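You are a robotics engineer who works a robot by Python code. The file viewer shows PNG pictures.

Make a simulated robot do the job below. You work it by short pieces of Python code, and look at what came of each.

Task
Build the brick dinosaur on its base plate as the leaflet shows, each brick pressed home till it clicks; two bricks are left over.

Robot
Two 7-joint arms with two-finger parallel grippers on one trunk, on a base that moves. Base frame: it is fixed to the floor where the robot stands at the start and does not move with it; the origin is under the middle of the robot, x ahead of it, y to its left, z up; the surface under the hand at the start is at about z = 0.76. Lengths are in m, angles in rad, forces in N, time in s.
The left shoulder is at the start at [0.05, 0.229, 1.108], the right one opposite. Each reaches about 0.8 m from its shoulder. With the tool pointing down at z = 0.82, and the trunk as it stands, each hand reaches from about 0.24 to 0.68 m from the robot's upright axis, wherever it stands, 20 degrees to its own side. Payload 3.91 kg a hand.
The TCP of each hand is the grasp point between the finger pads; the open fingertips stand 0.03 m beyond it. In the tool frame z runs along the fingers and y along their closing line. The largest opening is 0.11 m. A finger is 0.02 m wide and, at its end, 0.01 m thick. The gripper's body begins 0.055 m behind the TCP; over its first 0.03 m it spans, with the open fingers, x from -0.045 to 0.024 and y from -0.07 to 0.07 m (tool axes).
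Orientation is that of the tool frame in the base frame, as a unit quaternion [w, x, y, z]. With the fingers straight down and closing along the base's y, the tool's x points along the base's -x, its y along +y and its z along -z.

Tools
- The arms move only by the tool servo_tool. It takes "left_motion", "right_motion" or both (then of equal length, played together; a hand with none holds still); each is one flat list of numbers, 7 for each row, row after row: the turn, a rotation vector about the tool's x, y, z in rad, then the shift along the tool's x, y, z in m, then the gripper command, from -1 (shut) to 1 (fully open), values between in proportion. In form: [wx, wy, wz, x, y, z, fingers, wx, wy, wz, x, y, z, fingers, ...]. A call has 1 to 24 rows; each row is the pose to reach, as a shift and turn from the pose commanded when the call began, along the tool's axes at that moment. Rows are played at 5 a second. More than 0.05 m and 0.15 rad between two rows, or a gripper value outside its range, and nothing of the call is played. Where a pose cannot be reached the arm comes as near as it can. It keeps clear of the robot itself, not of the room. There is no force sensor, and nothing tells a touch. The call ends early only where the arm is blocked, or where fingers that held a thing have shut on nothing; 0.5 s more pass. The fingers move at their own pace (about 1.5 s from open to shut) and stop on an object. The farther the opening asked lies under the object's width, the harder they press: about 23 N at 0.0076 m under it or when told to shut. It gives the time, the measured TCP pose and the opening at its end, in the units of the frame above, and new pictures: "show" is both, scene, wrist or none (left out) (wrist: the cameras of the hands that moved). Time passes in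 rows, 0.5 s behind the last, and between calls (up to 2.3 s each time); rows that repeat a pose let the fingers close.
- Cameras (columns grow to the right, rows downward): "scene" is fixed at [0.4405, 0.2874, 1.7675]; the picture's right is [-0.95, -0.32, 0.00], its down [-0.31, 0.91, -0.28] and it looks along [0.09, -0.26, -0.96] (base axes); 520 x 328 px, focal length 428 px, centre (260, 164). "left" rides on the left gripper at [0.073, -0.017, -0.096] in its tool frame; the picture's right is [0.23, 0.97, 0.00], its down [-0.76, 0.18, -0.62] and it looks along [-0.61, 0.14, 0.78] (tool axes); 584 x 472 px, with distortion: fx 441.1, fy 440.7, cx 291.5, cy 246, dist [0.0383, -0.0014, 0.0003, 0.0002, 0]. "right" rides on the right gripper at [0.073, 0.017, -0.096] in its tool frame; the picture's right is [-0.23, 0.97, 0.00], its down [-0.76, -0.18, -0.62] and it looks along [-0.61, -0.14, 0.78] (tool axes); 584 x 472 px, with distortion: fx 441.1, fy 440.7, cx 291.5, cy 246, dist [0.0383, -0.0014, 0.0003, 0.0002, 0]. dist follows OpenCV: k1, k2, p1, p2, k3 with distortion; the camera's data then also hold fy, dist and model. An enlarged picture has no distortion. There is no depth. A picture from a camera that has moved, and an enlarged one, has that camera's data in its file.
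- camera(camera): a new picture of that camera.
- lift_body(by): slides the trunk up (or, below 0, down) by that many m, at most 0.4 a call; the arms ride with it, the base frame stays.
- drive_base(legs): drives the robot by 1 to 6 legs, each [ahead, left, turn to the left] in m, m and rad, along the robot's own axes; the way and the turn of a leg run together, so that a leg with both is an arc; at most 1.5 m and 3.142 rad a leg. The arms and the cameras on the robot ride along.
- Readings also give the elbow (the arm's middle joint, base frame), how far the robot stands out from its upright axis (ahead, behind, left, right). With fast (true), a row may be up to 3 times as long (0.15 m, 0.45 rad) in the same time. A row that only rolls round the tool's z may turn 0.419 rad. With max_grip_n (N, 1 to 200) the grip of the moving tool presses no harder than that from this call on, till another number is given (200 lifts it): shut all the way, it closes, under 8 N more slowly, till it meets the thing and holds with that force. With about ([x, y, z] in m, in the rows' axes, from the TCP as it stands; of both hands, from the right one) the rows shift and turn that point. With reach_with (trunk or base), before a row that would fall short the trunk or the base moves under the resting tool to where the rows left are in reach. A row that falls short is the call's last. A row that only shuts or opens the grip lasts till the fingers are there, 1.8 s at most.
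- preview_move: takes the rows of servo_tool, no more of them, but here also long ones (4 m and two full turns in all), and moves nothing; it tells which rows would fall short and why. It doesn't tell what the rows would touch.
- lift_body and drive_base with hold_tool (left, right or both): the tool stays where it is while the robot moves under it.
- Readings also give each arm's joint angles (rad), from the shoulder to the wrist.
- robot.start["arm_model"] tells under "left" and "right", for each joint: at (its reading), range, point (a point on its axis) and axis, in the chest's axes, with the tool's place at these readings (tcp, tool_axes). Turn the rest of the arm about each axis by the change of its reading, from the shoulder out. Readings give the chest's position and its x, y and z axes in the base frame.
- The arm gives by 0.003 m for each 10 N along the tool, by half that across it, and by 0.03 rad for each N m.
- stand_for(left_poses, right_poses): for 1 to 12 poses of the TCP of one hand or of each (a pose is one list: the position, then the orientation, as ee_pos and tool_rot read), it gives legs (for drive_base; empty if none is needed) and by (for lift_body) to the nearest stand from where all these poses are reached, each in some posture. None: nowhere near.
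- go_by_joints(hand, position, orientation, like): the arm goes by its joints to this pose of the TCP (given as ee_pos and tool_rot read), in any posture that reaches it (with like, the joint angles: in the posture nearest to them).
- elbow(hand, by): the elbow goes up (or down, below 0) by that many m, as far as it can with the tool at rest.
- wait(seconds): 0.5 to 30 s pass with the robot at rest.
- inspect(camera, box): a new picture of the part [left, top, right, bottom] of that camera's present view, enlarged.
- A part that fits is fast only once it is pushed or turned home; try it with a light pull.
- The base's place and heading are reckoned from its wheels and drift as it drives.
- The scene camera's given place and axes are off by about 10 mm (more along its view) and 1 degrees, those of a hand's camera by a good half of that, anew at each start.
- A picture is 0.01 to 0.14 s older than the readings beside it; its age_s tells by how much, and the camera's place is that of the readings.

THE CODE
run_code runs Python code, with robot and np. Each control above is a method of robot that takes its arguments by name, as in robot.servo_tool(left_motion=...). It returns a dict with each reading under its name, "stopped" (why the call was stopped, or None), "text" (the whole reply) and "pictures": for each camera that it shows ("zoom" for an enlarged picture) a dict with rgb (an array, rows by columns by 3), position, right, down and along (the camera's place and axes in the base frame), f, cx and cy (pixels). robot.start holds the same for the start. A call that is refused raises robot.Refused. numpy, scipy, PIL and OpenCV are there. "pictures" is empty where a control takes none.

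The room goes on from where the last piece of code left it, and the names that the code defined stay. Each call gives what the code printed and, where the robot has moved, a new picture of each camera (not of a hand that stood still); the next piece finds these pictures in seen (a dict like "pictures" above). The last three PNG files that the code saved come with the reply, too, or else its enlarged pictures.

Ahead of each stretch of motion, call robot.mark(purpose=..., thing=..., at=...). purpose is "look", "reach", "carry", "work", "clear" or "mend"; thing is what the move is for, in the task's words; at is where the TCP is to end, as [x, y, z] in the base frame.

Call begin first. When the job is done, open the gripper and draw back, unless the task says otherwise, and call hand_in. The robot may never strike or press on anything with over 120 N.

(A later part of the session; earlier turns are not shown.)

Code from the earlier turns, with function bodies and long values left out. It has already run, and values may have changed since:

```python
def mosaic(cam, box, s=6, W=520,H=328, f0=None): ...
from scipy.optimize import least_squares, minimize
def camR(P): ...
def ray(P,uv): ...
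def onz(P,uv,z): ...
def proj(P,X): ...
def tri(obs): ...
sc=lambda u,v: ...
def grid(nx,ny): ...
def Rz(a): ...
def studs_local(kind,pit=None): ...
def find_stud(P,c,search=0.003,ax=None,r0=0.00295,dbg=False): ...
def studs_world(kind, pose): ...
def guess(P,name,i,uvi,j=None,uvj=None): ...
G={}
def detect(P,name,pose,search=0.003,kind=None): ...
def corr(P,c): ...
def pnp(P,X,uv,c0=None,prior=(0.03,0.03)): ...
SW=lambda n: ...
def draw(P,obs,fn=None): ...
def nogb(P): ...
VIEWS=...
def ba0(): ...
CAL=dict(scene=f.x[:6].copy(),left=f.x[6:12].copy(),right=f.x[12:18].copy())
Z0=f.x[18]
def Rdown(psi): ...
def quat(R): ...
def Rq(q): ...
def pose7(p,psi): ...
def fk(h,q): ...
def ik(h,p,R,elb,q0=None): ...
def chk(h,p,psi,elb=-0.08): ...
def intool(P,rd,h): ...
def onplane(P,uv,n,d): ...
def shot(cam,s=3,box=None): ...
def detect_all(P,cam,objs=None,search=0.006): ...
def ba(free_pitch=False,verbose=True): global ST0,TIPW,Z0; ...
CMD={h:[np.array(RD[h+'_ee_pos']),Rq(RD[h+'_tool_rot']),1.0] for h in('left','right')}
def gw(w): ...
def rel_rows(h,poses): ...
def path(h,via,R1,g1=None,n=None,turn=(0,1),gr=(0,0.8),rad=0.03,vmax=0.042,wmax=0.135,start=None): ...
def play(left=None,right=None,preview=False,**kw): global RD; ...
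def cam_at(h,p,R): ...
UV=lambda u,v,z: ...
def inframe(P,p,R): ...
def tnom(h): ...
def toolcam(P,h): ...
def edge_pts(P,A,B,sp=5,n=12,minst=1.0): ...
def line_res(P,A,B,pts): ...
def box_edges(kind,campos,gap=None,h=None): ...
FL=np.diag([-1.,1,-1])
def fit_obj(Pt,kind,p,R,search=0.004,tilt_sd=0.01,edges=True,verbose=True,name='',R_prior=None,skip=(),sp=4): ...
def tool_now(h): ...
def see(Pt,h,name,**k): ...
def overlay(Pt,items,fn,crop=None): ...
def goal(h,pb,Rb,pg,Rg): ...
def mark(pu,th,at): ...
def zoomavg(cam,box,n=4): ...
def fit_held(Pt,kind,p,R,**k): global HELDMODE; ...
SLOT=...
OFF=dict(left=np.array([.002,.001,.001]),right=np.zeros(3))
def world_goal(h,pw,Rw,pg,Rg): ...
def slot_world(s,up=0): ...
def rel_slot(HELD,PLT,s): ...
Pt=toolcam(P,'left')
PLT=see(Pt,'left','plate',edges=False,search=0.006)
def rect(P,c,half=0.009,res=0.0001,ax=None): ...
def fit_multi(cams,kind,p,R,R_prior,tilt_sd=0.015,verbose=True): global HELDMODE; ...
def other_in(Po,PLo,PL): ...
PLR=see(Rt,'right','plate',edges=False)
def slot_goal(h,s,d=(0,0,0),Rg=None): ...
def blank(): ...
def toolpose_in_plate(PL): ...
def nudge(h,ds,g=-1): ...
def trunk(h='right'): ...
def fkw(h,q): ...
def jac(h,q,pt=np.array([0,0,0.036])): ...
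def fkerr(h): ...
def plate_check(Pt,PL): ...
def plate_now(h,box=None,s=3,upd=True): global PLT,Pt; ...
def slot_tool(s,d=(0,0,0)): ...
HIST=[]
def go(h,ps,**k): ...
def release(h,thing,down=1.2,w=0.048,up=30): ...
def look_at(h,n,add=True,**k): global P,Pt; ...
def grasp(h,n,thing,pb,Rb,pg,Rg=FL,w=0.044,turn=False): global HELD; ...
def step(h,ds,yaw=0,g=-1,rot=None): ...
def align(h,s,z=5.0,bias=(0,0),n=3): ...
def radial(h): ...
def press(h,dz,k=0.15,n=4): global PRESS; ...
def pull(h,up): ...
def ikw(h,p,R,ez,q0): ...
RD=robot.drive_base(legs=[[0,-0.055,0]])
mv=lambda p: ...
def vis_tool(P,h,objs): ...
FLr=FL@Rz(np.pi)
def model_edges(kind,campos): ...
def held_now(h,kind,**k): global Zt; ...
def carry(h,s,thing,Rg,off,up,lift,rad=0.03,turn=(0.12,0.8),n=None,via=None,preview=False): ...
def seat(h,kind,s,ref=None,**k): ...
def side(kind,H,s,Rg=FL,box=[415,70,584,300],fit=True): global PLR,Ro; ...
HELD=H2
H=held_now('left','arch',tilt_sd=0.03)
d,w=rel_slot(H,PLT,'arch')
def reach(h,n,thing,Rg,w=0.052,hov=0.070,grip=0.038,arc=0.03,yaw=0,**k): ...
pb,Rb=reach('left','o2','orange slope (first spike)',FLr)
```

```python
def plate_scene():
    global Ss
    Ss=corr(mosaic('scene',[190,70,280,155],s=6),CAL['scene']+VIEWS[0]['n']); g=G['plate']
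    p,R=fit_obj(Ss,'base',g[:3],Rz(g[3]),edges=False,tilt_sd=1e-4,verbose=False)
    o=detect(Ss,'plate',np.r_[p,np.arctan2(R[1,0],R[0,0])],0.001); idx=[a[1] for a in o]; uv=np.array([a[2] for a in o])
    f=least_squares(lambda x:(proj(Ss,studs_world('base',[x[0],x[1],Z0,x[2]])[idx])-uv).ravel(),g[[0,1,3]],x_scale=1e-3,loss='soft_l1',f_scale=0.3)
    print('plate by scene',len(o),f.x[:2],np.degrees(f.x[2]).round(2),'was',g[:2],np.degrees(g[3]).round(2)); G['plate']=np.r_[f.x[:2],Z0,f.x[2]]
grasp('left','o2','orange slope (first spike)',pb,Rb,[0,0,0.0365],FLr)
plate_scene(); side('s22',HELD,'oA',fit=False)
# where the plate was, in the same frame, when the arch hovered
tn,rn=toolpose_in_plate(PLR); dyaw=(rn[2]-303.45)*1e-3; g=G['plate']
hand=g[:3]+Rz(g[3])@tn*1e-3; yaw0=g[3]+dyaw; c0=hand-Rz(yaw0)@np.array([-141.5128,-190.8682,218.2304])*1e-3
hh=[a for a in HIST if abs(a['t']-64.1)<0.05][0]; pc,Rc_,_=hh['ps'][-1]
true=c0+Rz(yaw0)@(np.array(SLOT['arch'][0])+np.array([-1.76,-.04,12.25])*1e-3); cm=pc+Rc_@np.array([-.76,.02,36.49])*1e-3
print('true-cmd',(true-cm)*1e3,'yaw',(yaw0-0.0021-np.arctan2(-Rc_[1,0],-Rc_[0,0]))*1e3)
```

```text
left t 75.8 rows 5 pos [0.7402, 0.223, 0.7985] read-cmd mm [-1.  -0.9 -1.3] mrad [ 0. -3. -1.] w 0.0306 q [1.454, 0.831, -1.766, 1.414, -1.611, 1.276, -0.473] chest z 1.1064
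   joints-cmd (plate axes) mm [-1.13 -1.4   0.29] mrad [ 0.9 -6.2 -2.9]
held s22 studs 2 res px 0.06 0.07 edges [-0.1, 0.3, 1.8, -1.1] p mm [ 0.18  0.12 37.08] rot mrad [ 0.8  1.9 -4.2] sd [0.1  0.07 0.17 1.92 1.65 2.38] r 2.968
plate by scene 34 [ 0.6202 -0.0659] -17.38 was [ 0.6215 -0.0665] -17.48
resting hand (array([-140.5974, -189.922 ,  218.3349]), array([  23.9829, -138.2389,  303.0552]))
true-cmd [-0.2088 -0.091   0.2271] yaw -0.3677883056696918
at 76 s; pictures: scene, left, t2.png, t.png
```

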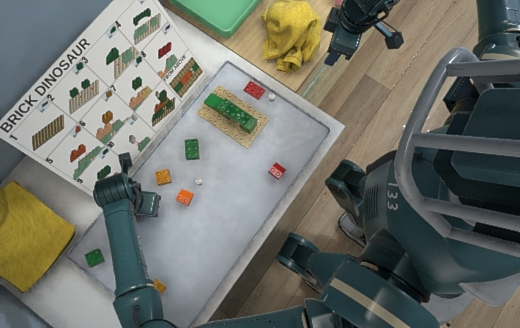

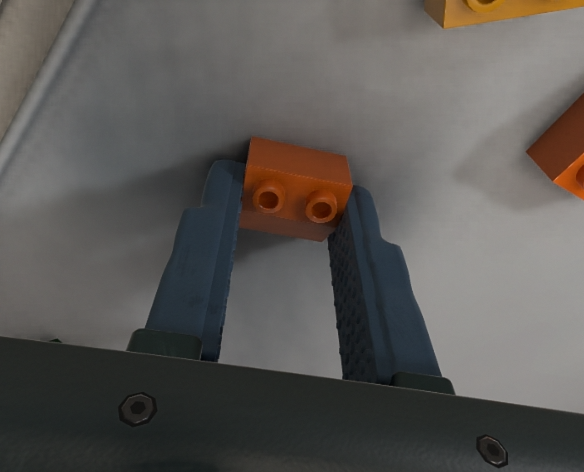

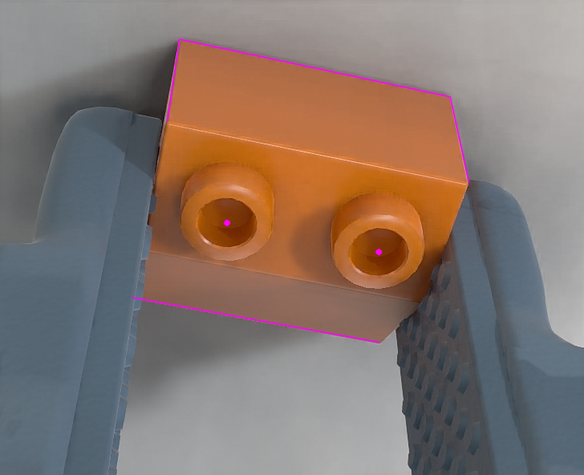

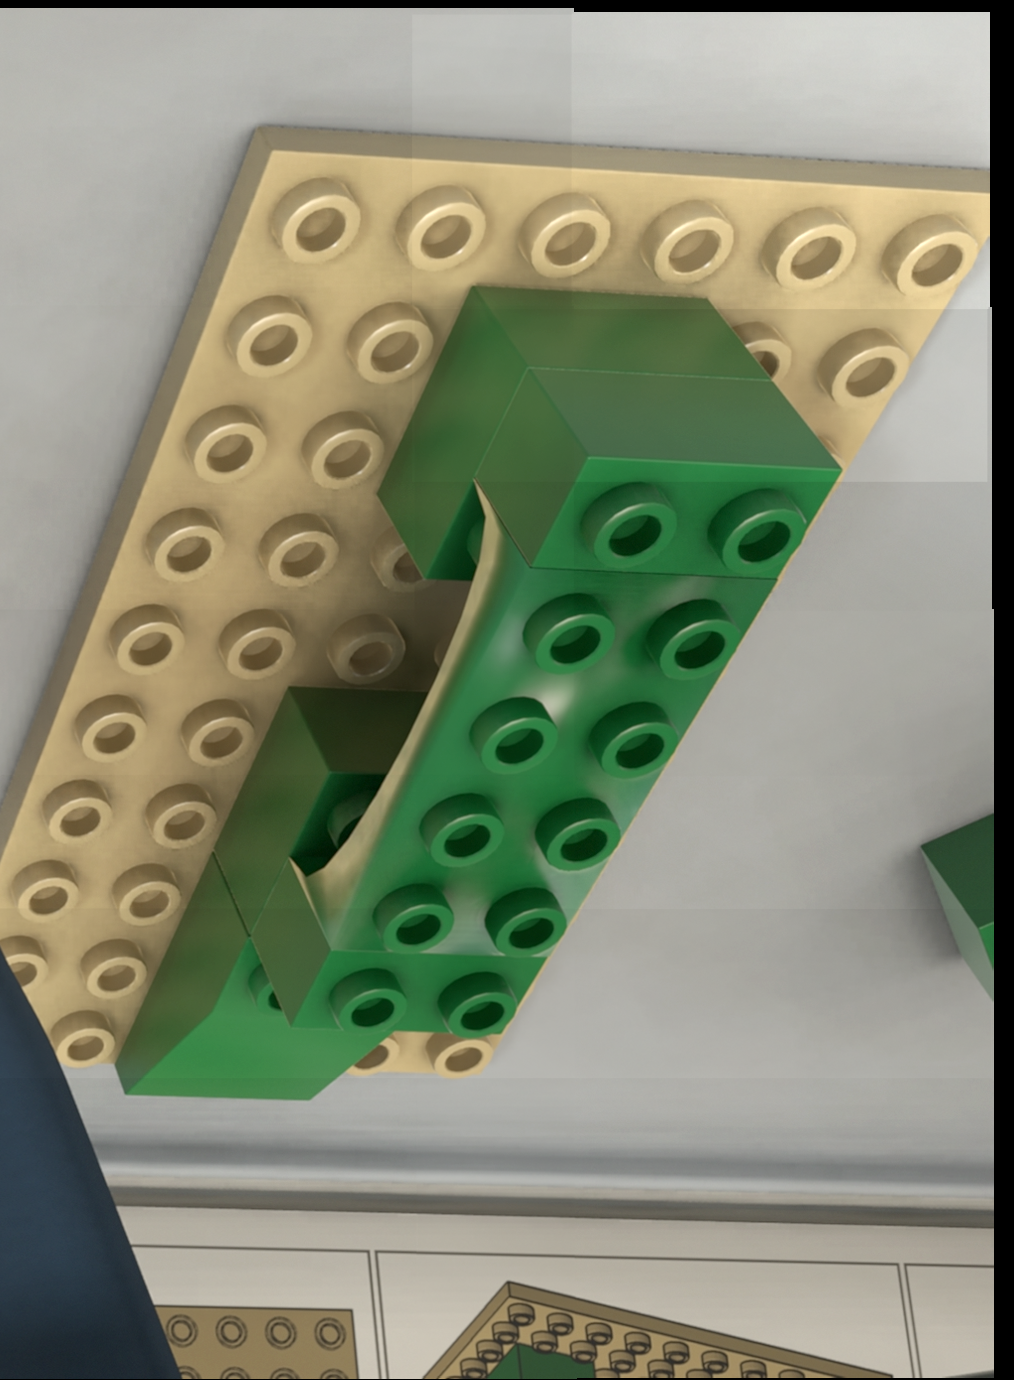

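```python
OFF['left']=np.array([-.0002,-.0001,.0002])
carry('left','oA','orange slope (first spike)',FLr,[0,0],0.0062,0.09,rad=0.035,turn=(0.08,0.88),n=21)
plate_now('left',upd=False); H=held_now('left','s22',tilt_sd=0.002); rel_slot(HELD,PLT,'oA'); rel_slot(H,PLT,'oA'); H2=side('s22',HELD,'oA',FLr)
rel_slot(fit_obj(Pt,'arch',*slot_tool('arch'),tilt_sd=0.001,search=0.002,edges=False),PLT,'arch');
```

```text
left t 80.5 rows 23 pos [0.6364, -0.0728, 0.85] read-cmd mm [ 0.6 -2.1  0.1] mrad [-7. -3.  0.] w 0.0306 q [1.506, 0.113, -1.696, 1.218, -1.588, 1.419, -2.032] chest z 1.1074
   joints-cmd (plate axes) mm [ 0.83 -2.39  0.86] mrad [-3.7 -4.3  2.4]
plate base studs 15 res px 0.38 0.72 edges [] p mm [17.27  1.37 88.86] rot mrad [-2.4  2.  -2.7] sd [0.02 0.01 0.03 0.79 0.61 0.26] r 3.017
   plate edges hit (-y,+y,near,far) [15, 19, 0, 7] world [ 0.6206 -0.0669  0.7611] -17.54
held s22 studs 2 res px 0.09 0.12 edges [0.4, 1.2, 1.7, -1.2] p mm [ 0.13  0.07 37.08] rot mrad [0.8 0.3 0.6] sd [0.12 0.07 0.18 1.93 1.72 2.43] r 2.93
>> brick - place (plate axes) mm [ 0.74 -1.05  7.09] mrad [-3.7 -8.8 -1.4]
>> brick - place (plate axes) mm [ 0.78 -1.1   7.1 ] mrad [-4.4 -9.1 -0.9]
resting hand (array([-140.6204, -189.9414,  218.1287]), array([  24.4583, -138.623 ,  303.2189]))
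  stud res mm [0.02 0.15] edge [0.0, 0.18, 0.04, -0.0]
  stud res mm [0.04 0.03] edge [0.09, -0.01, -0.03]
multi p mm [ 0.47 -0.1  36.41] rot [ 1.   5.5 -5.4]
>> brick - place (plate axes) mm [ 0.44 -1.27  7.77] mrad [ -3.9 -12.4  -2.6]
 arch studs 5 res px 0.22 0.31 edges [] p mm [33.12  1.43 63.5 ] rot mrad [ 0.4 -0.3  1.4] sd [0.04 0.03 0.08 0.98 0.97 0.67] r 3.035
>> brick - place (plate axes) mm [-0.02  0.09 -0.35] mrad [ 0.4 -0.3  1.4]
at 81 s; pictures: scene, left, t.png
```

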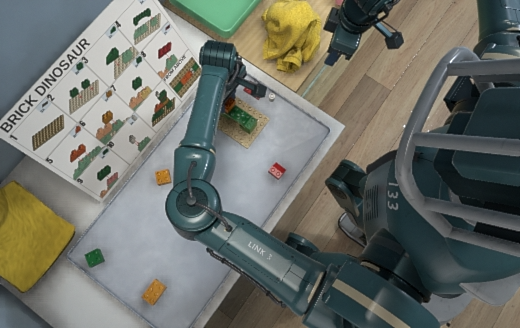

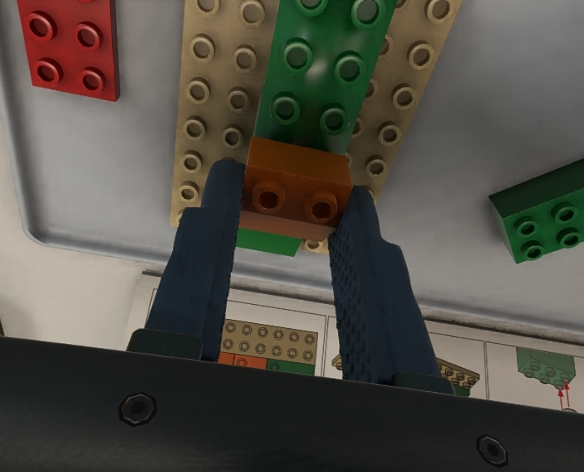

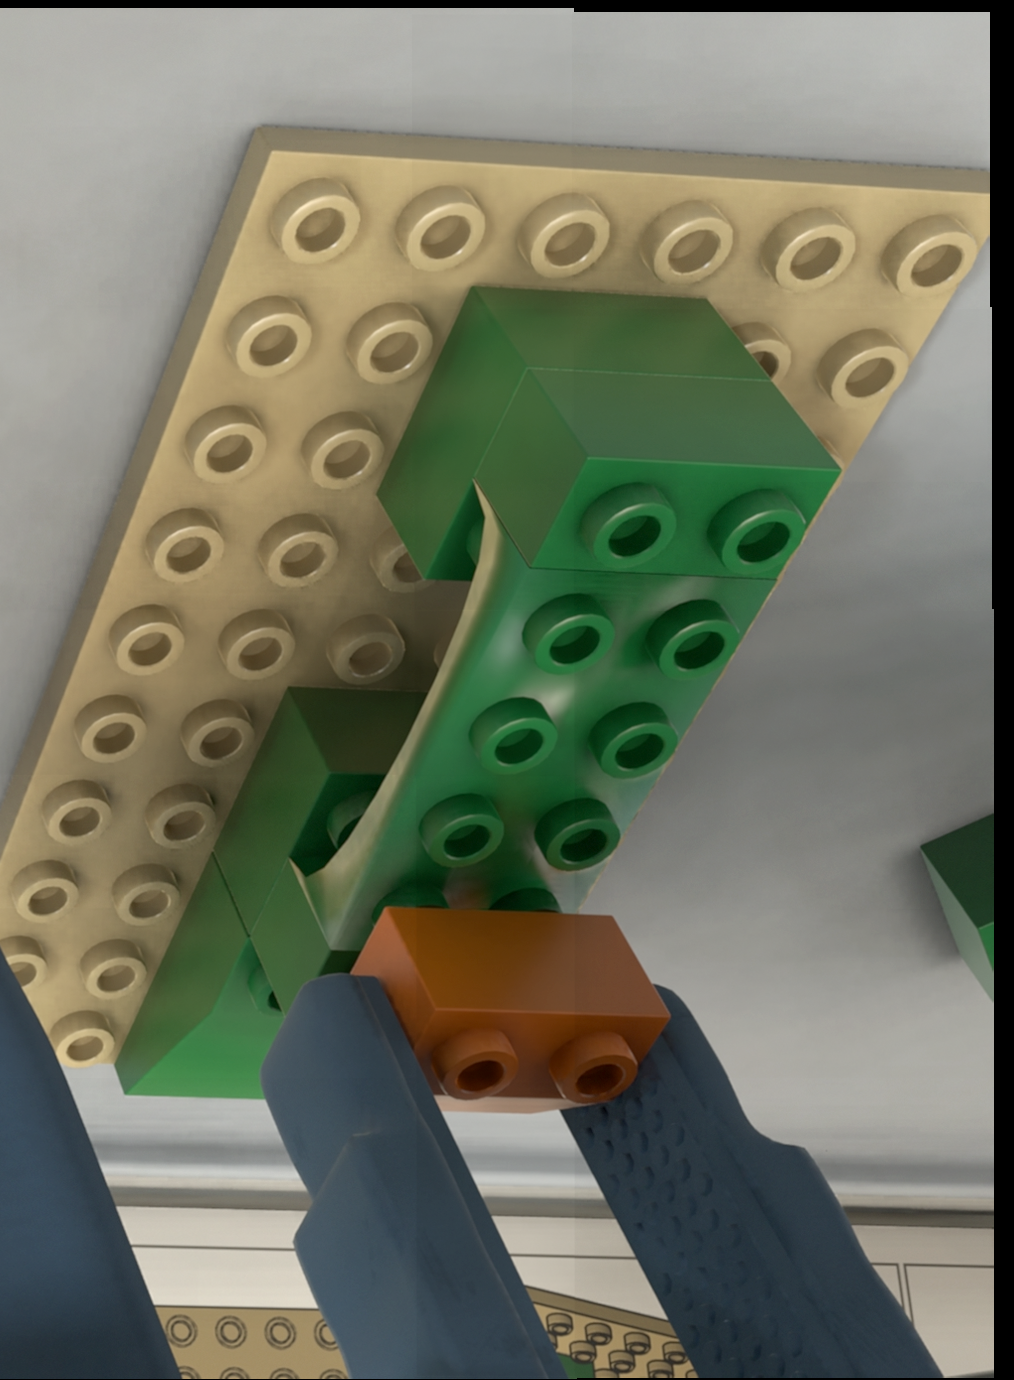

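```python
def fine(h,s,d,z=4.9,k1=0.8,k2=0.4):
    d=np.array(d)*1e3; dz=z-d[2]
    go(h,step(h,[(-k1*d[0],-k1*d[1],dz*0.6),(-k2*d[0],-k2*d[1],dz)])); plate_now(h,upd=False); return rel_slot(HELD,PLT,s)
def home(h,s,kind,thing,d,Rg,over=12.5,tol=0.00095,**k):
    if np.linalg.norm(d[:2])>tol: blank(); print('NOT PRESSED'); return False
    mark('work',thing,CMD[h][0]-[0,0,d[2]])
    press(h,d[2]*1e3+over,n=5,k=0.1); plate_now(h,upd=False); rel_slot(HELD,PLT,s); H=held_now(h,kind,**k); rel_slot(H,PLT,s)
    if h=='left': side(kind,H,s,Rg)
    return True
d,w=rel_slot(HELD,PLT,'oA'); d,w=fine('left','oA',d,z=4.7)
home('left','oA','s22','orange slope (first spike)',d,FLr)
```

```text
>> brick - place (plate axes) mm [ 0.74 -1.05  7.09] mrad [-3.7 -8.8 -1.4]
left t 81.1 rows 2 pos [0.6357, -0.0712, 0.849] read-cmd mm [ 0.1 -1.   1.5] mrad [-5. -3.  2.] w 0.0306 q [1.503, 0.12, -1.7, 1.229, -1.592, 1.415, -2.028] chest z 1.1073
   joints-cmd (plate axes) mm [-0.29 -0.81  0.51] mrad [-2.  -4.7  1.6]
plate base studs 15 res px 0.25 0.86 edges [] p mm [16.63 -0.62 86.54] rot mrad [-0.4  2.8 -0.7] sd [0.02 0.01 0.03 0.75 0.6  0.25] r 3.013
   plate edges hit (-y,+y,near,far) [15, 19, 0, 8] world [ 0.6199 -0.0673  0.7624] -17.42
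>> brick - place (plate axes) mm [0.09 0.93 4.78] mrad [-3.7 -9.2 -1.2]
left t 82.4 rows 5 pos [0.6364, -0.0711, 0.8434] read-cmd mm [ 2.1 -2.2 13.2] mrad [-3. -6.  4.] w 0.0307 q [1.492, 0.113, -1.703, 1.215, -1.599, 1.408, -2.033] chest z 1.1075
   joints-cmd (plate axes) mm [ 2.46 -2.5  12.14] mrad [-1.5 -4.5  2.2]
plate base studs 15 res px 0.37 0.76 edges [] p mm [16.76  0.4  81.16] rot mrad [5.9 4.2 3.7] sd [0.02 0.01 0.03 0.73 0.59 0.25] r 3.02
   plate edges hit (-y,+y,near,far) [15, 19, 0, 7] world [ 0.621  -0.066   0.7621] -17.17
>> brick - place (plate axes) mm [ 0.13  0.04 -0.55] mrad [ -7.7 -12.3  -3.5]
held s22 studs 2 res px 0.05 0.05 edges [1.9, 0.1, 0.1, 0.6] p mm [-0.13  0.2  37.03] rot mrad [ 0.1 -0.4  1.4] sd [0.11 0.05 0.16 0.97 0.95 2.2 ] r 2.924
>> brick - place (plate axes) mm [ 0.43  0.12 -0.49] mrad [ -7.8 -11.8  -2.2]
resting hand (array([-142.1131, -189.9028,  218.3878]), array([  23.6521, -140.4845,  301.8035]))
  stud res mm [0.1  0.09] edge [0.13, 0.02, -0.05, -0.01]
  stud res mm [0.09 0.13] edge [0.0, 0.01, -0.34]
multi p mm [ 0.15  0.03 36.74] rot [ 2.  -3.9 -8.7]
>> brick - place (plate axes) mm [ 0.14 -0.05 -0.2 ] mrad [-8.9 -6.5 -8. ]
at 82 s; pictures: scene, left, t.png
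```

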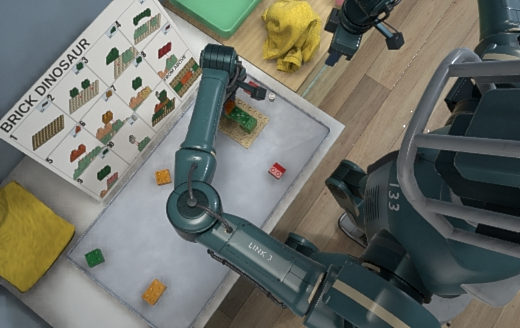

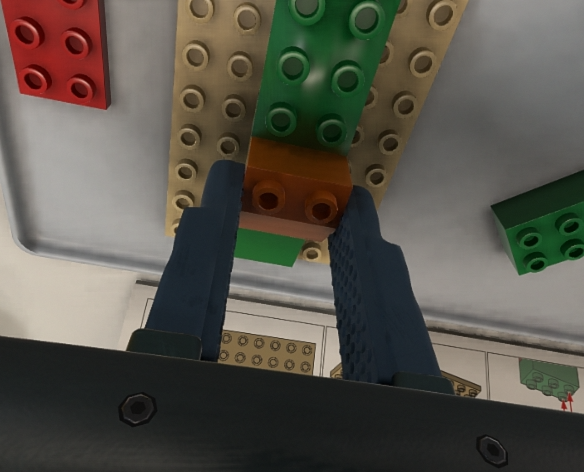

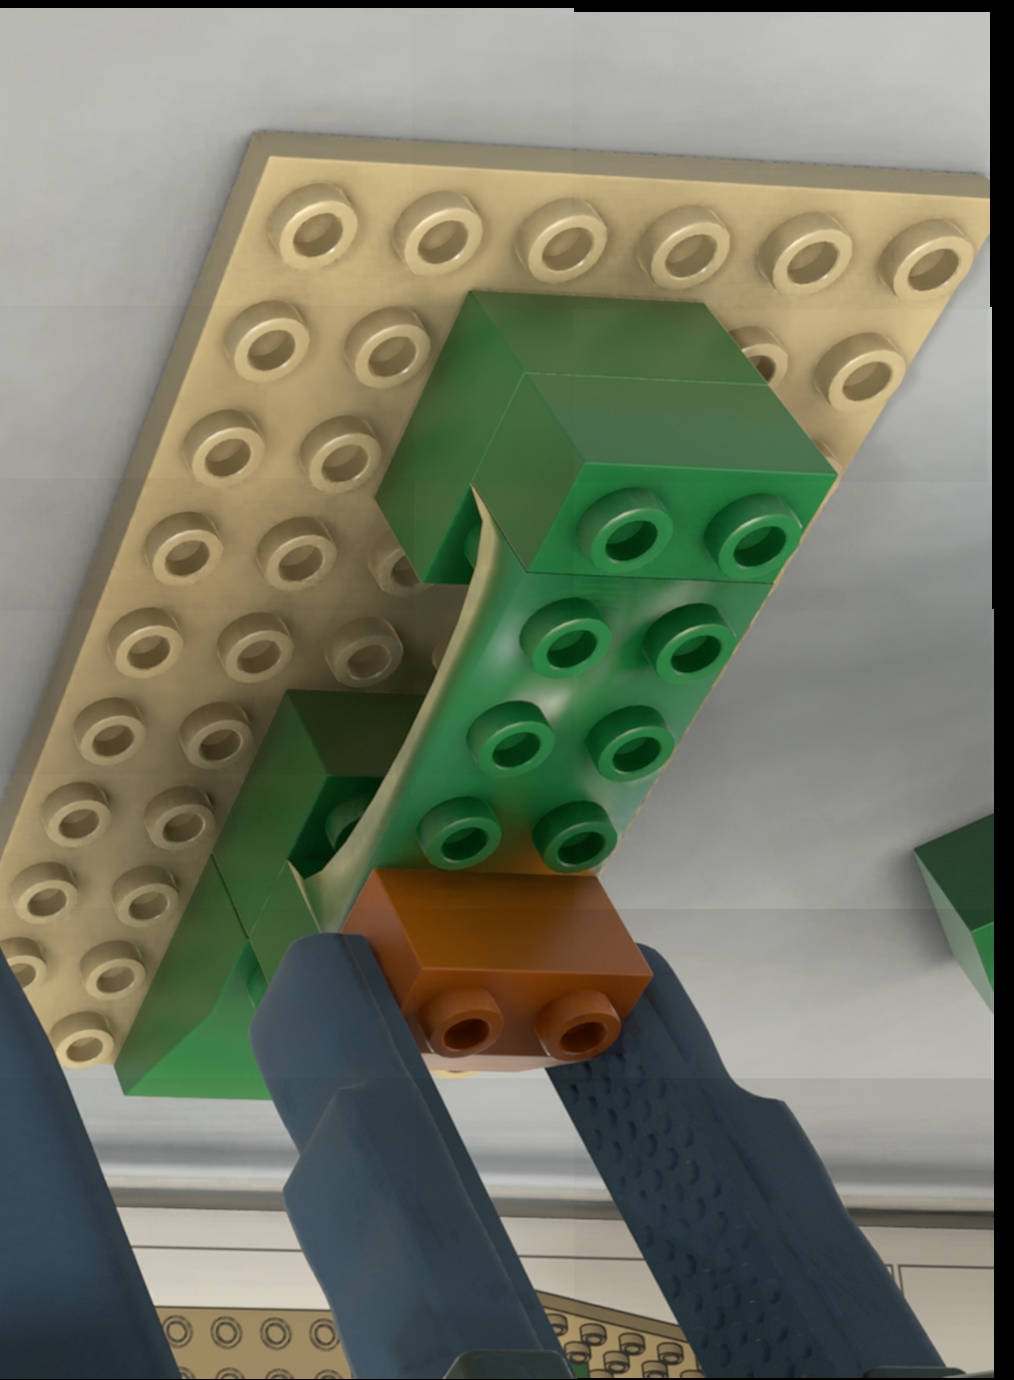

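```python
def pulltest(h,s,up=14,seeside=True):
    d0,_=rel_slot(HELD,PLT,s); pull(h,up); plate_now(h,upd=False); d,w=rel_slot(HELD,PLT,s)
    if h=='left' and seeside: side('b22',HELD,s,fit=False)
    print('gap change mm',round((d[2]-d0[2])*1e3,2)); assert d[2]-d0[2]<0.0003
pulltest('left','oA')
release('left','orange slope (first spike)',down=1.0,up=30)
plate_now('left',upd=False); rel_slot(fit_obj(Pt,'s22',*slot_tool('oA'),tilt_sd=0.005,search=0.002),PLT,'oA')
pb,Rb=reach('left','o1','orange slope (second spike)',FL,w=0.048)
```

```text
>> brick - place (plate axes) mm [ 0.13  0.04 -0.55] mrad [ -7.7 -12.3  -3.5]
left t 83.6 rows 3 pos [0.6354, -0.072, 0.8444] read-cmd mm [-0.2 -1.7  0.2] mrad [-3. -6.  0.] w 0.0306 q [1.496, 0.117, -1.703, 1.223, -1.599, 1.408, -2.028] chest z 1.1081
   joints-cmd (plate axes) mm [ 0.48 -1.11  0.55] mrad [-1.9 -7.4  3.2]
plate base studs 16 res px 0.32 0.84 edges [] p mm [16.74  0.19 81.2 ] rot mrad [ 0.1  3.6 -1.1] sd [0.01 0.01 0.03 0.7  0.55 0.22] r 3.02
   plate edges hit (-y,+y,near,far) [15, 19, 0, 9] world [ 0.6199 -0.0671  0.7631] -17.45
>> brick - place (plate axes) mm [ 0.13  0.   -0.53] mrad [ -2.  -11.7  -2.7]
resting hand (array([-141.2224, -189.4739,  218.2568]), array([  24.1806, -139.5874,  301.3202]))
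gap change mm 0.02
left t 85.2 rows 5 pos [0.635, -0.0712, 0.8735] read-cmd mm [-0.9 -0.8 -0.7] mrad [ 3. -5.  2.] w 0.0476 q [1.545, 0.122, -1.677, 1.244, -1.566, 1.463, -2.021] chest z 1.1082
   joints-cmd (plate axes) mm [-1.45 -1.3   0.64] mrad [ 6.2 -3.4  0.5]
plate base studs 17 res px 0.32 0.8 edges [] p mm [ 15.47  -0.5  111.33] rot mrad [-0.6  1.8  1.8] sd [0.02 0.01 0.05 0.87 0.69 0.31] r 2.996
   plate edges hit (-y,+y,near,far) [14, 20, 0, 13] world [ 0.6206 -0.0667  0.7621] -17.28
 s22 studs 2 res px 0.03 0.03 edges [0.2, 1.1, -0.2, -1.0] p mm [-0.89 -0.19 66.99] rot mrad [ 0.   3.2 -1.3] sd [0.12 0.11 0.25 3.66 2.45 2.96] r 2.938
>> brick - place (plate axes) mm [ 0.13  0.1  -0.38] mrad [-0.  -3.2 -1.3]
15 rows; every row is in reach
left t 88.5 rows 15 pos [0.6614, 0.1635, 0.8323] read-cmd mm [ 1.4 -1.3  0.5] mrad [3. 3. 0.] w 0.0476 q [1.485, 0.829, -1.735, 1.747, -1.669, 1.361, -0.426] chest z 1.109
   joints-cmd (plate axes) mm [-0.07  0.12 -0.63] mrad [ 2.2  2.7 -1.8]
o1 s22 studs 2 res px 0.02 0.02 edges [0.1, -0.0] p mm [ 0.1   1.15 70.4 ] rot mrad [-0.  -0.4  3.5] sd [0.12 0.07 0.21 2.96 2.58 2.91] r 2.959
at 89 s; pictures: scene, left, t.png
```

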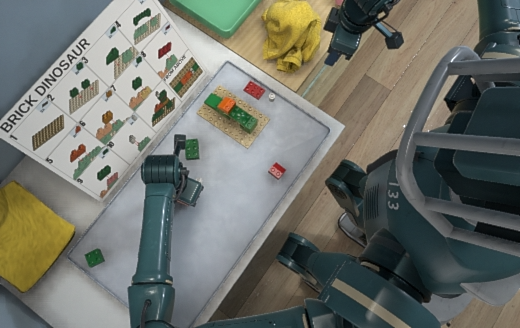

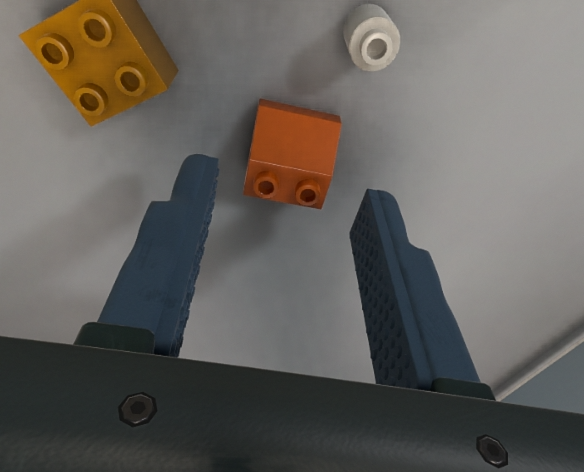

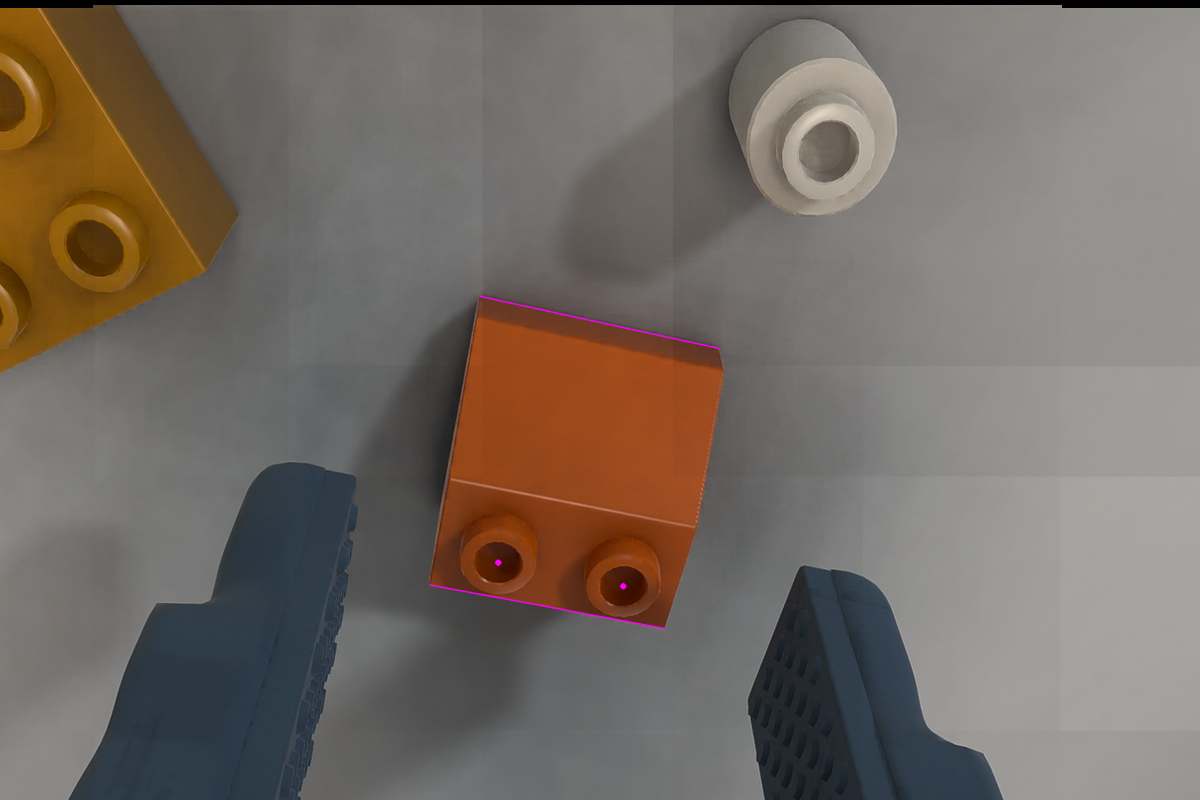

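```python
grasp('left','o1','orange slope (second spike)',pb,Rb,[0,0,0.0365],FL,w=0.043)
assert 0.029<RD['left_width']<0.033
plate_scene()
r,ps=carry('left','oB','',FL,[-0.004,0.0005],0.009,0.105,rad=0.035,turn=(0.08,0.85),preview=True); assert 'every row' in r['text']
carry('left','oB','orange slope (second spike)',FL,[-0.004,0.0005],0.009,0.105,rad=0.035,turn=(0.08,0.85))
plate_now('left',upd=False); H=held_now('left','s22',tilt_sd=0.002,edges=False); rel_slot(HELD,PLT,'oB'); rel_slot(H,PLT,'oB'); H2=side('s22',HELD,'oB',FL)
rel_slot(fit_obj(Pt,'s22',*slot_tool('oA'),tilt_sd=0.001,search=0.002,edges=False),PLT,'oA');
```

```text
left t 90.4 rows 5 pos [0.6583, 0.1635, 0.7973] read-cmd mm [-0.6 -1.3 -0.6] mrad [ 4.  4. -2.] w 0.0309 q [1.442, 0.803, -1.782, 1.712, -1.705, 1.286, -0.421] chest z 1.1089
   joints-cmd (plate axes) mm [ 0.53 -1.98 -0.03] mrad [ 0.2  2.8 -1.3]
held s22 studs 2 res px 0.1 0.1 edges [-0.5, 1.4] p mm [-2.49  0.37 35.98] rot mrad [ -0.2   0.6 -10. ] sd [0.16 0.05 0.19 1.98 1.95 2.92] r 3.053
plate by scene 34 [ 0.6196 -0.0661] -17.34 was [ 0.6202 -0.0659] -17.38
18 rows; every row is in reach
left t 94.1 rows 18 pos [0.6039, -0.0609, 0.8522] read-cmd mm [ 0.5 -0.9  0.6] mrad [-2.  0. -3.] w 0.0309 q [1.508, 0.171, -1.698, 1.396, -1.611, 1.421, 1.229] chest z 1.109
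   joints-cmd (plate axes) mm [ 1.25 -0.88  1.02] mrad [-2.2 -3.7 -0.6]
plate base studs 14 res px 0.41 0.79 edges [] p mm [15.11  0.62 90.35] rot mrad [ 0.2  0.6 -1.3] sd [0.02 0.01 0.03 0.98 0.83 0.29] r 3.04
   plate edges hit (-y,+y,near,far) [18, 14, 8, 0] world [ 0.6181 -0.0662  0.7619] -17.41
held s22 studs 2 res px 0.0 0.0 edges [] p mm [-2.36  0.2  35.96] rot mrad [-0.  -0.  10.7] sd [0.18 0.06 0.22 2.   2.   3.03] r 2.921
>> brick - place (plate axes) mm [-1.64  0.39  9.55] mrad [ -1.9  -1.4 -11.5]
>> brick - place (plate axes) mm [-1.51  0.56  9.57] mrad [-1.9 -1.4 -0.8]
resting hand (array([-140.3834, -189.4183,  218.1464]), array([  24.2205, -138.61  ,  302.1546]))
  stud res mm [0.17 0.16] edge [0.05, 0.37]
  stud res mm [0.07 0.08] edge [0.11, 0.04, -0.08]
multi p mm [-2.11  0.01 35.74] rot [-2.8  7.8 -2.5]
>> brick - place (plate axes) mm [-1.27  0.75  9.79] mrad [ 0.6 -8.6 -3.9]
 s22 studs 2 res px 0.0 0.0 edges [] p mm [31.28  0.79 45.59] rot mrad [-0.   0.  -0.4] sd [0.1  0.04 0.2  1.   1.   1.89] r 2.97
>> brick - place (plate axes) mm [ 0.13 -0.1  -0.03] mrad [ 0.  -0.  -0.4]
at 94 s; pictures: scene, left, t2.png, t.png
```

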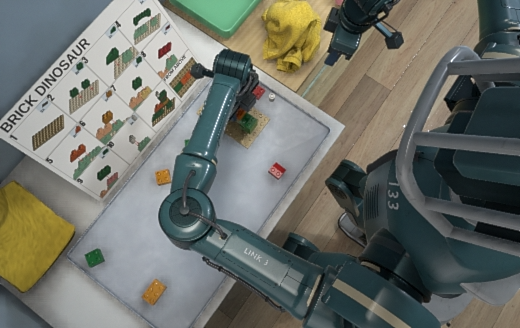

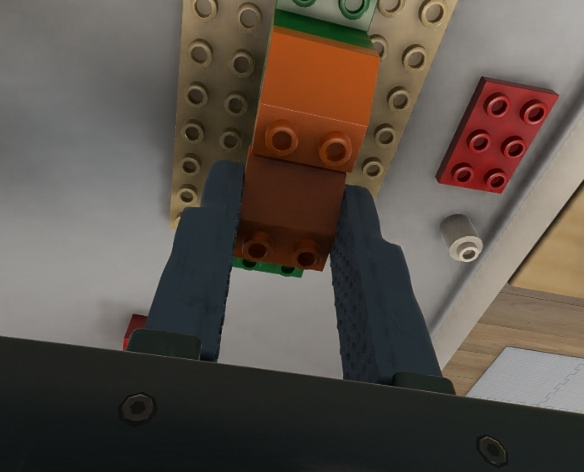

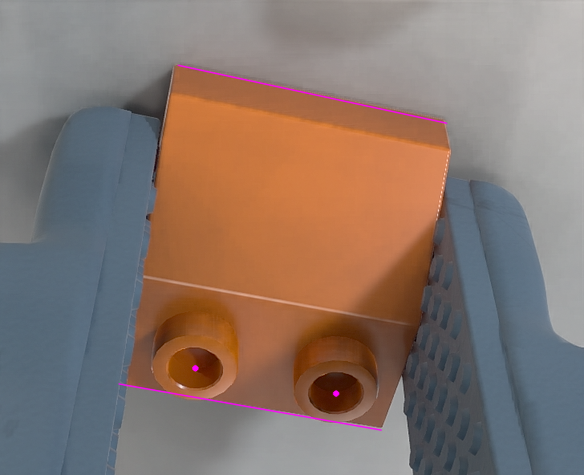

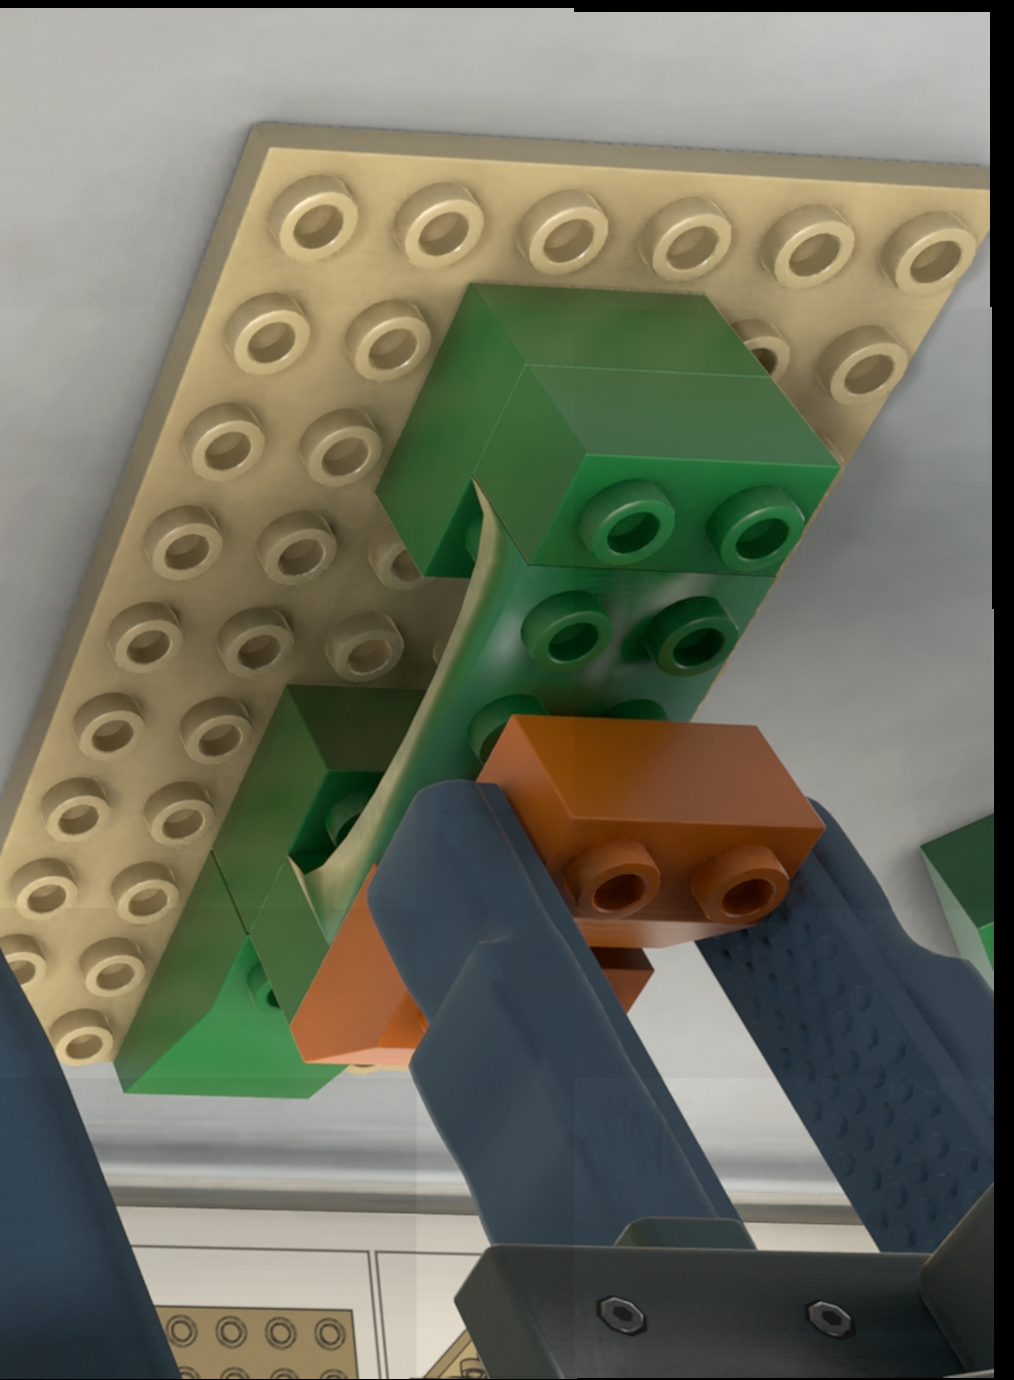

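```python
HELD=((H[0]+H2[0])/2,H[1])
d,w=align('left','oB',z=4.8,bias=(0.2,0.15),n=2)
home('left','oB','s22','orange slope (second spike)',d,FL,edges=False)
```

```text
>> brick - place (plate axes) mm [-1.39  0.65  9.68] mrad [-1.9 -1.4 -0.8]
left t 94.8 rows 2 pos [0.6052, -0.0637, 0.8473] read-cmd mm [ 0.5 -2.8  0.6] mrad [-2.  0. -5.] w 0.0309 q [1.497, 0.166, -1.703, 1.386, -1.618, 1.412, 1.223] chest z 1.109
   joints-cmd (plate axes) mm [ 0.14 -1.29 -0.34] mrad [-3.  -2.7 -3.9]
plate base studs 15 res px 0.5 0.91 edges [] p mm [13.88  0.38 84.43] rot mrad [-0.2 -0.5 -2.1] sd [0.02 0.01 0.03 0.83 0.75 0.26] r 3.035
   plate edges hit (-y,+y,near,far) [19, 15, 2, 0] world [ 0.6183 -0.0684  0.7629] -17.46
>> brick - place (plate axes) mm [-0.11  0.4   3.78] mrad [-1.6 -0.3 -1.9]
left t 96.0 rows 5 pos [0.6047, -0.0621, 0.8444] read-cmd mm [ 1.1 -2.4 14. ] mrad [-5. -3. -3.] w 0.0309 q [1.487, 0.164, -1.707, 1.379, -1.625, 1.403, 1.218] chest z 1.1089
   joints-cmd (plate axes) mm [ 2.11 -2.23 10.31] mrad [-4.6 -2.5 -5.4]
plate base studs 14 res px 0.4 0.89 edges [] p mm [13.66 -0.11 80.49] rot mrad [ 0.3 -1.9 -1.2] sd [0.02 0.01 0.03 0.88 0.83 0.29] r 3.051
   plate edges hit (-y,+y,near,far) [19, 16, 4, 0] world [ 0.618  -0.0665  0.764 ] -17.47
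>> brick - place (plate axes) mm [-0.02 -0.04 -0.2 ] mrad [-3.4 -3.2  0.2]
held s22 studs 2 res px 0.0 0.0 edges [] p mm [-2.34  0.19 35.93] rot mrad [-0.  -0.   1.6] sd [0.18 0.05 0.21 1.   1.   2.66] r 2.919
>> brick - place (plate axes) mm [-0.12 -0.13 -0.28] mrad [-3.4 -3.2  1.8]
resting hand (array([-141.0891, -189.7996,  218.6819]), array([  23.9263, -140.2486,  304.1743]))
  stud res mm [0.09 0.14] edge [0.06, -0.07]
  stud res mm [0.08 0.02] edge [0.01, 0.05, -0.09]
multi p mm [-2.17  0.16 35.66] rot [-1.4  4.9 -3.5]
>> brick - place (plate axes) mm [ 0.04 -0.09 -0.01] mrad [-2.2 -7.5 -4. ]
at 96 s; pictures: scene, left, t.png
```

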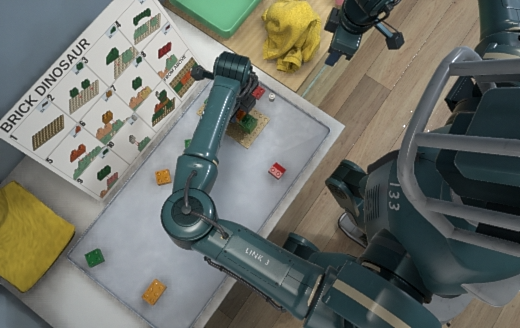

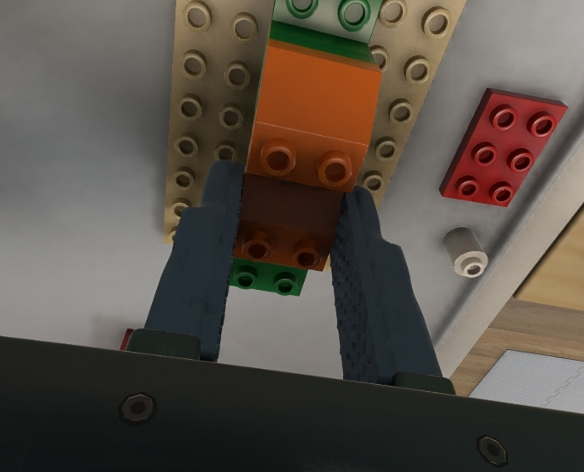

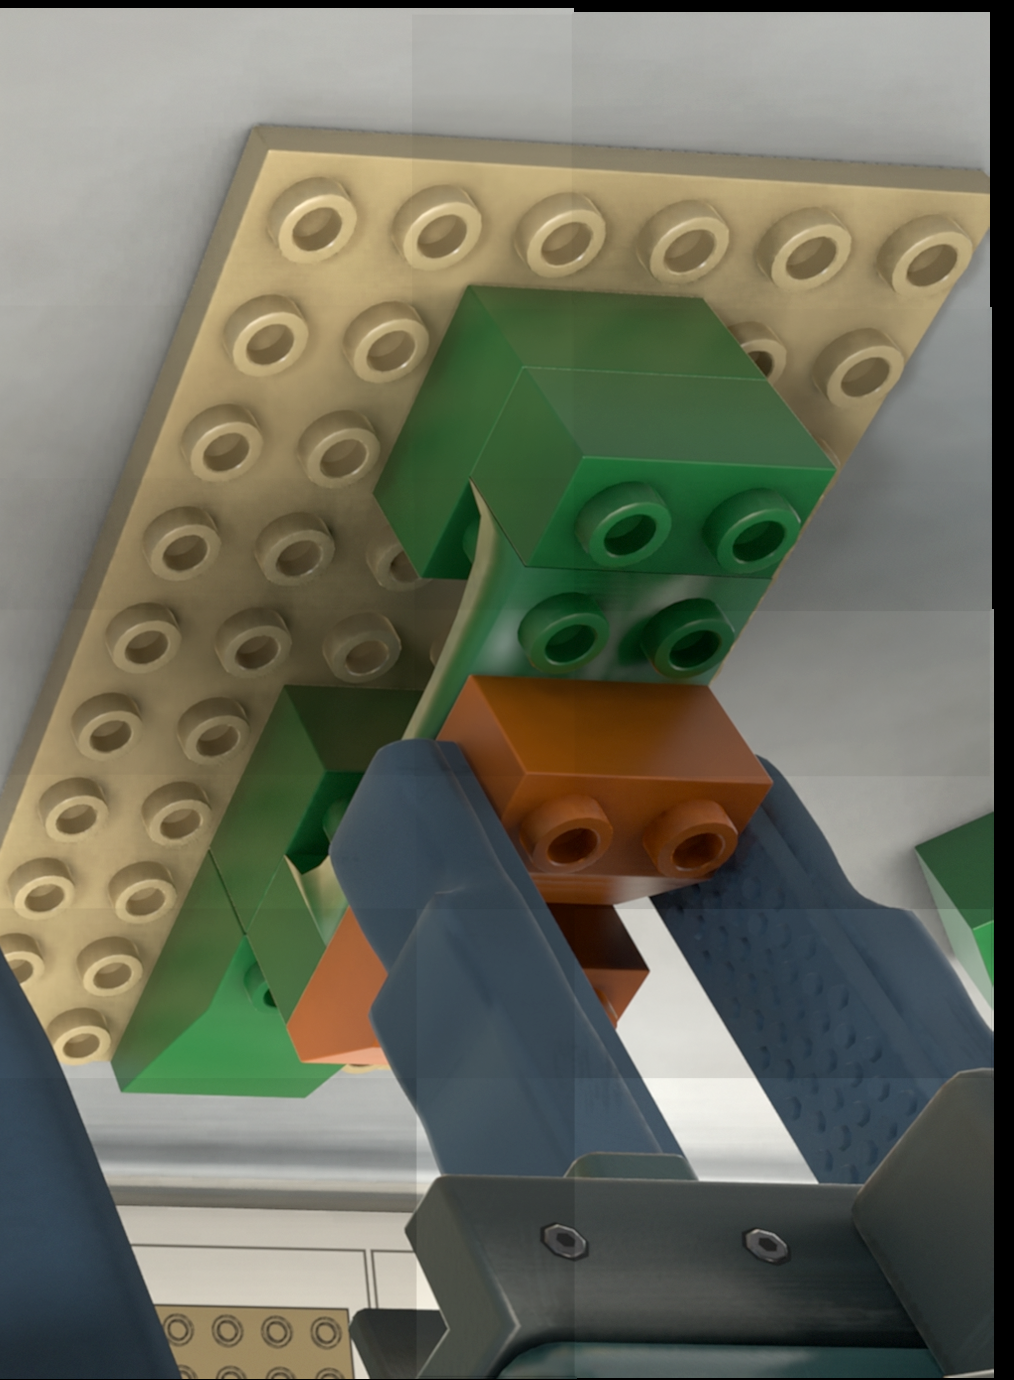

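```python
pulltest('left','oB',up=14.5)
release('left','orange slope (second spike)',down=1.3,up=32)
plate_now('left',upd=False)
for s in('oA','oB'): rel_slot(fit_obj(Pt,'s22',*slot_tool(s),tilt_sd=0.002,search=0.002,edges=False),PLT,s)
G['y'][3]+=np.pi/2; G['g3'][3]+=np.pi/2
for s in('y','g3','g32'): SLOT[s]=(SLOT[s][0],np.pi)
pb,Rb=reach('left','y','yellow 2x2 brick (neck)',FL,w=0.048)
```

```text
>> brick - place (plate axes) mm [-0.02 -0.04 -0.2 ] mrad [-3.4 -3.2  0.2]
left t 97.1 rows 3 pos [0.6048, -0.0631, 0.8447] read-cmd mm [ 0.  -2.1 -0.2] mrad [-0.  0. -3.] w 0.0308 q [1.492, 0.164, -1.705, 1.382, -1.62, 1.41, 1.222] chest z 1.1099
   joints-cmd (plate axes) mm [-0.14 -1.38 -0.41] mrad [-2.  -0.4 -3.4]
plate base studs 13 res px 0.4 0.67 edges [] p mm [13.6  -0.13 80.39] rot mrad [ 5.2  2.5 -1.1] sd [0.02 0.01 0.03 0.87 0.83 0.28] r 3.056
   plate edges hit (-y,+y,near,far) [19, 16, 4, 0] world [ 0.6178 -0.0671  0.7643] -17.46
>> brick - place (plate axes) mm [ 0.06  0.01 -0.3 ] mrad [-5.  -3.1  0.1]
resting hand (array([-140.4451, -189.0044,  216.5124]), array([  22.2582, -142.4912,  303.3514]))
gap change mm -0.1
left t 98.7 rows 5 pos [0.6052, -0.0636, 0.8771] read-cmd mm [ 0.4 -2.5  0.2] mrad [-0.  0. -3.] w 0.0478 q [1.545, 0.169, -1.669, 1.4, -1.581, 1.463, 1.227] chest z 1.11
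   joints-cmd (plate axes) mm [ 0.47 -2.39  1.46] mrad [-1.4 -3.1 -4.2]
plate base studs 15 res px 0.46 0.83 edges [] p mm [ 14.46  -0.38 114.52] rot mrad [ 2.7 -0.3  3.8] sd [0.02 0.01 0.06 0.89 0.76 0.3 ] r 3.023
   plate edges hit (-y,+y,near,far) [21, 15, 13, 0] world [ 0.6191 -0.0676  0.7626] -17.18
 s22 studs 2 res px 0.0 0.0 edges [] p mm [30.52 -0.24 70.02] rot mrad [ 0.   0.  -2.1] sd [0.12 0.06 0.28 2.   2.   2.16] r 2.972
>> brick - place (plate axes) mm [ 0.07 -0.12 -0.31] mrad [-0.  -0.  -2.1]
 s22 studs 2 res px 0.0 0.0 edges [] p mm [-1.55 -0.12 70.09] rot mrad [ 0.   0.  -1.7] sd [0.2  0.06 0.32 2.   2.   2.88] r 2.927
>> brick - place (plate axes) mm [-0.   -0.06 -0.37] mrad [-0.  -0.  -1.7]
11 rows; every row is in reach
left t 101.4 rows 11 pos [0.7269, 0.1361, 0.8326] read-cmd mm [ 1.1 -0.7  0.8] mrad [-4.  0.  1.] w 0.0478 q [1.477, 0.653, -1.707, 1.398, -1.609, 1.365, 0.047] chest z 1.111
   joints-cmd (plate axes) mm [0.77 0.52 1.06] mrad [-4.2 -0.1  0.7]
y b22 studs 4 res px 0.1 0.15 edges [0.3, -0.1, -1.7, -0.2, -0.0, 1.1] p mm [-1.48  1.86 71.17] rot mrad [-2.2 -0.1 -1.2] sd [0.09 0.05 0.14 1.81 1.75 1.2 ] r 2.948
at 101 s; pictures: scene, left, t.png
```

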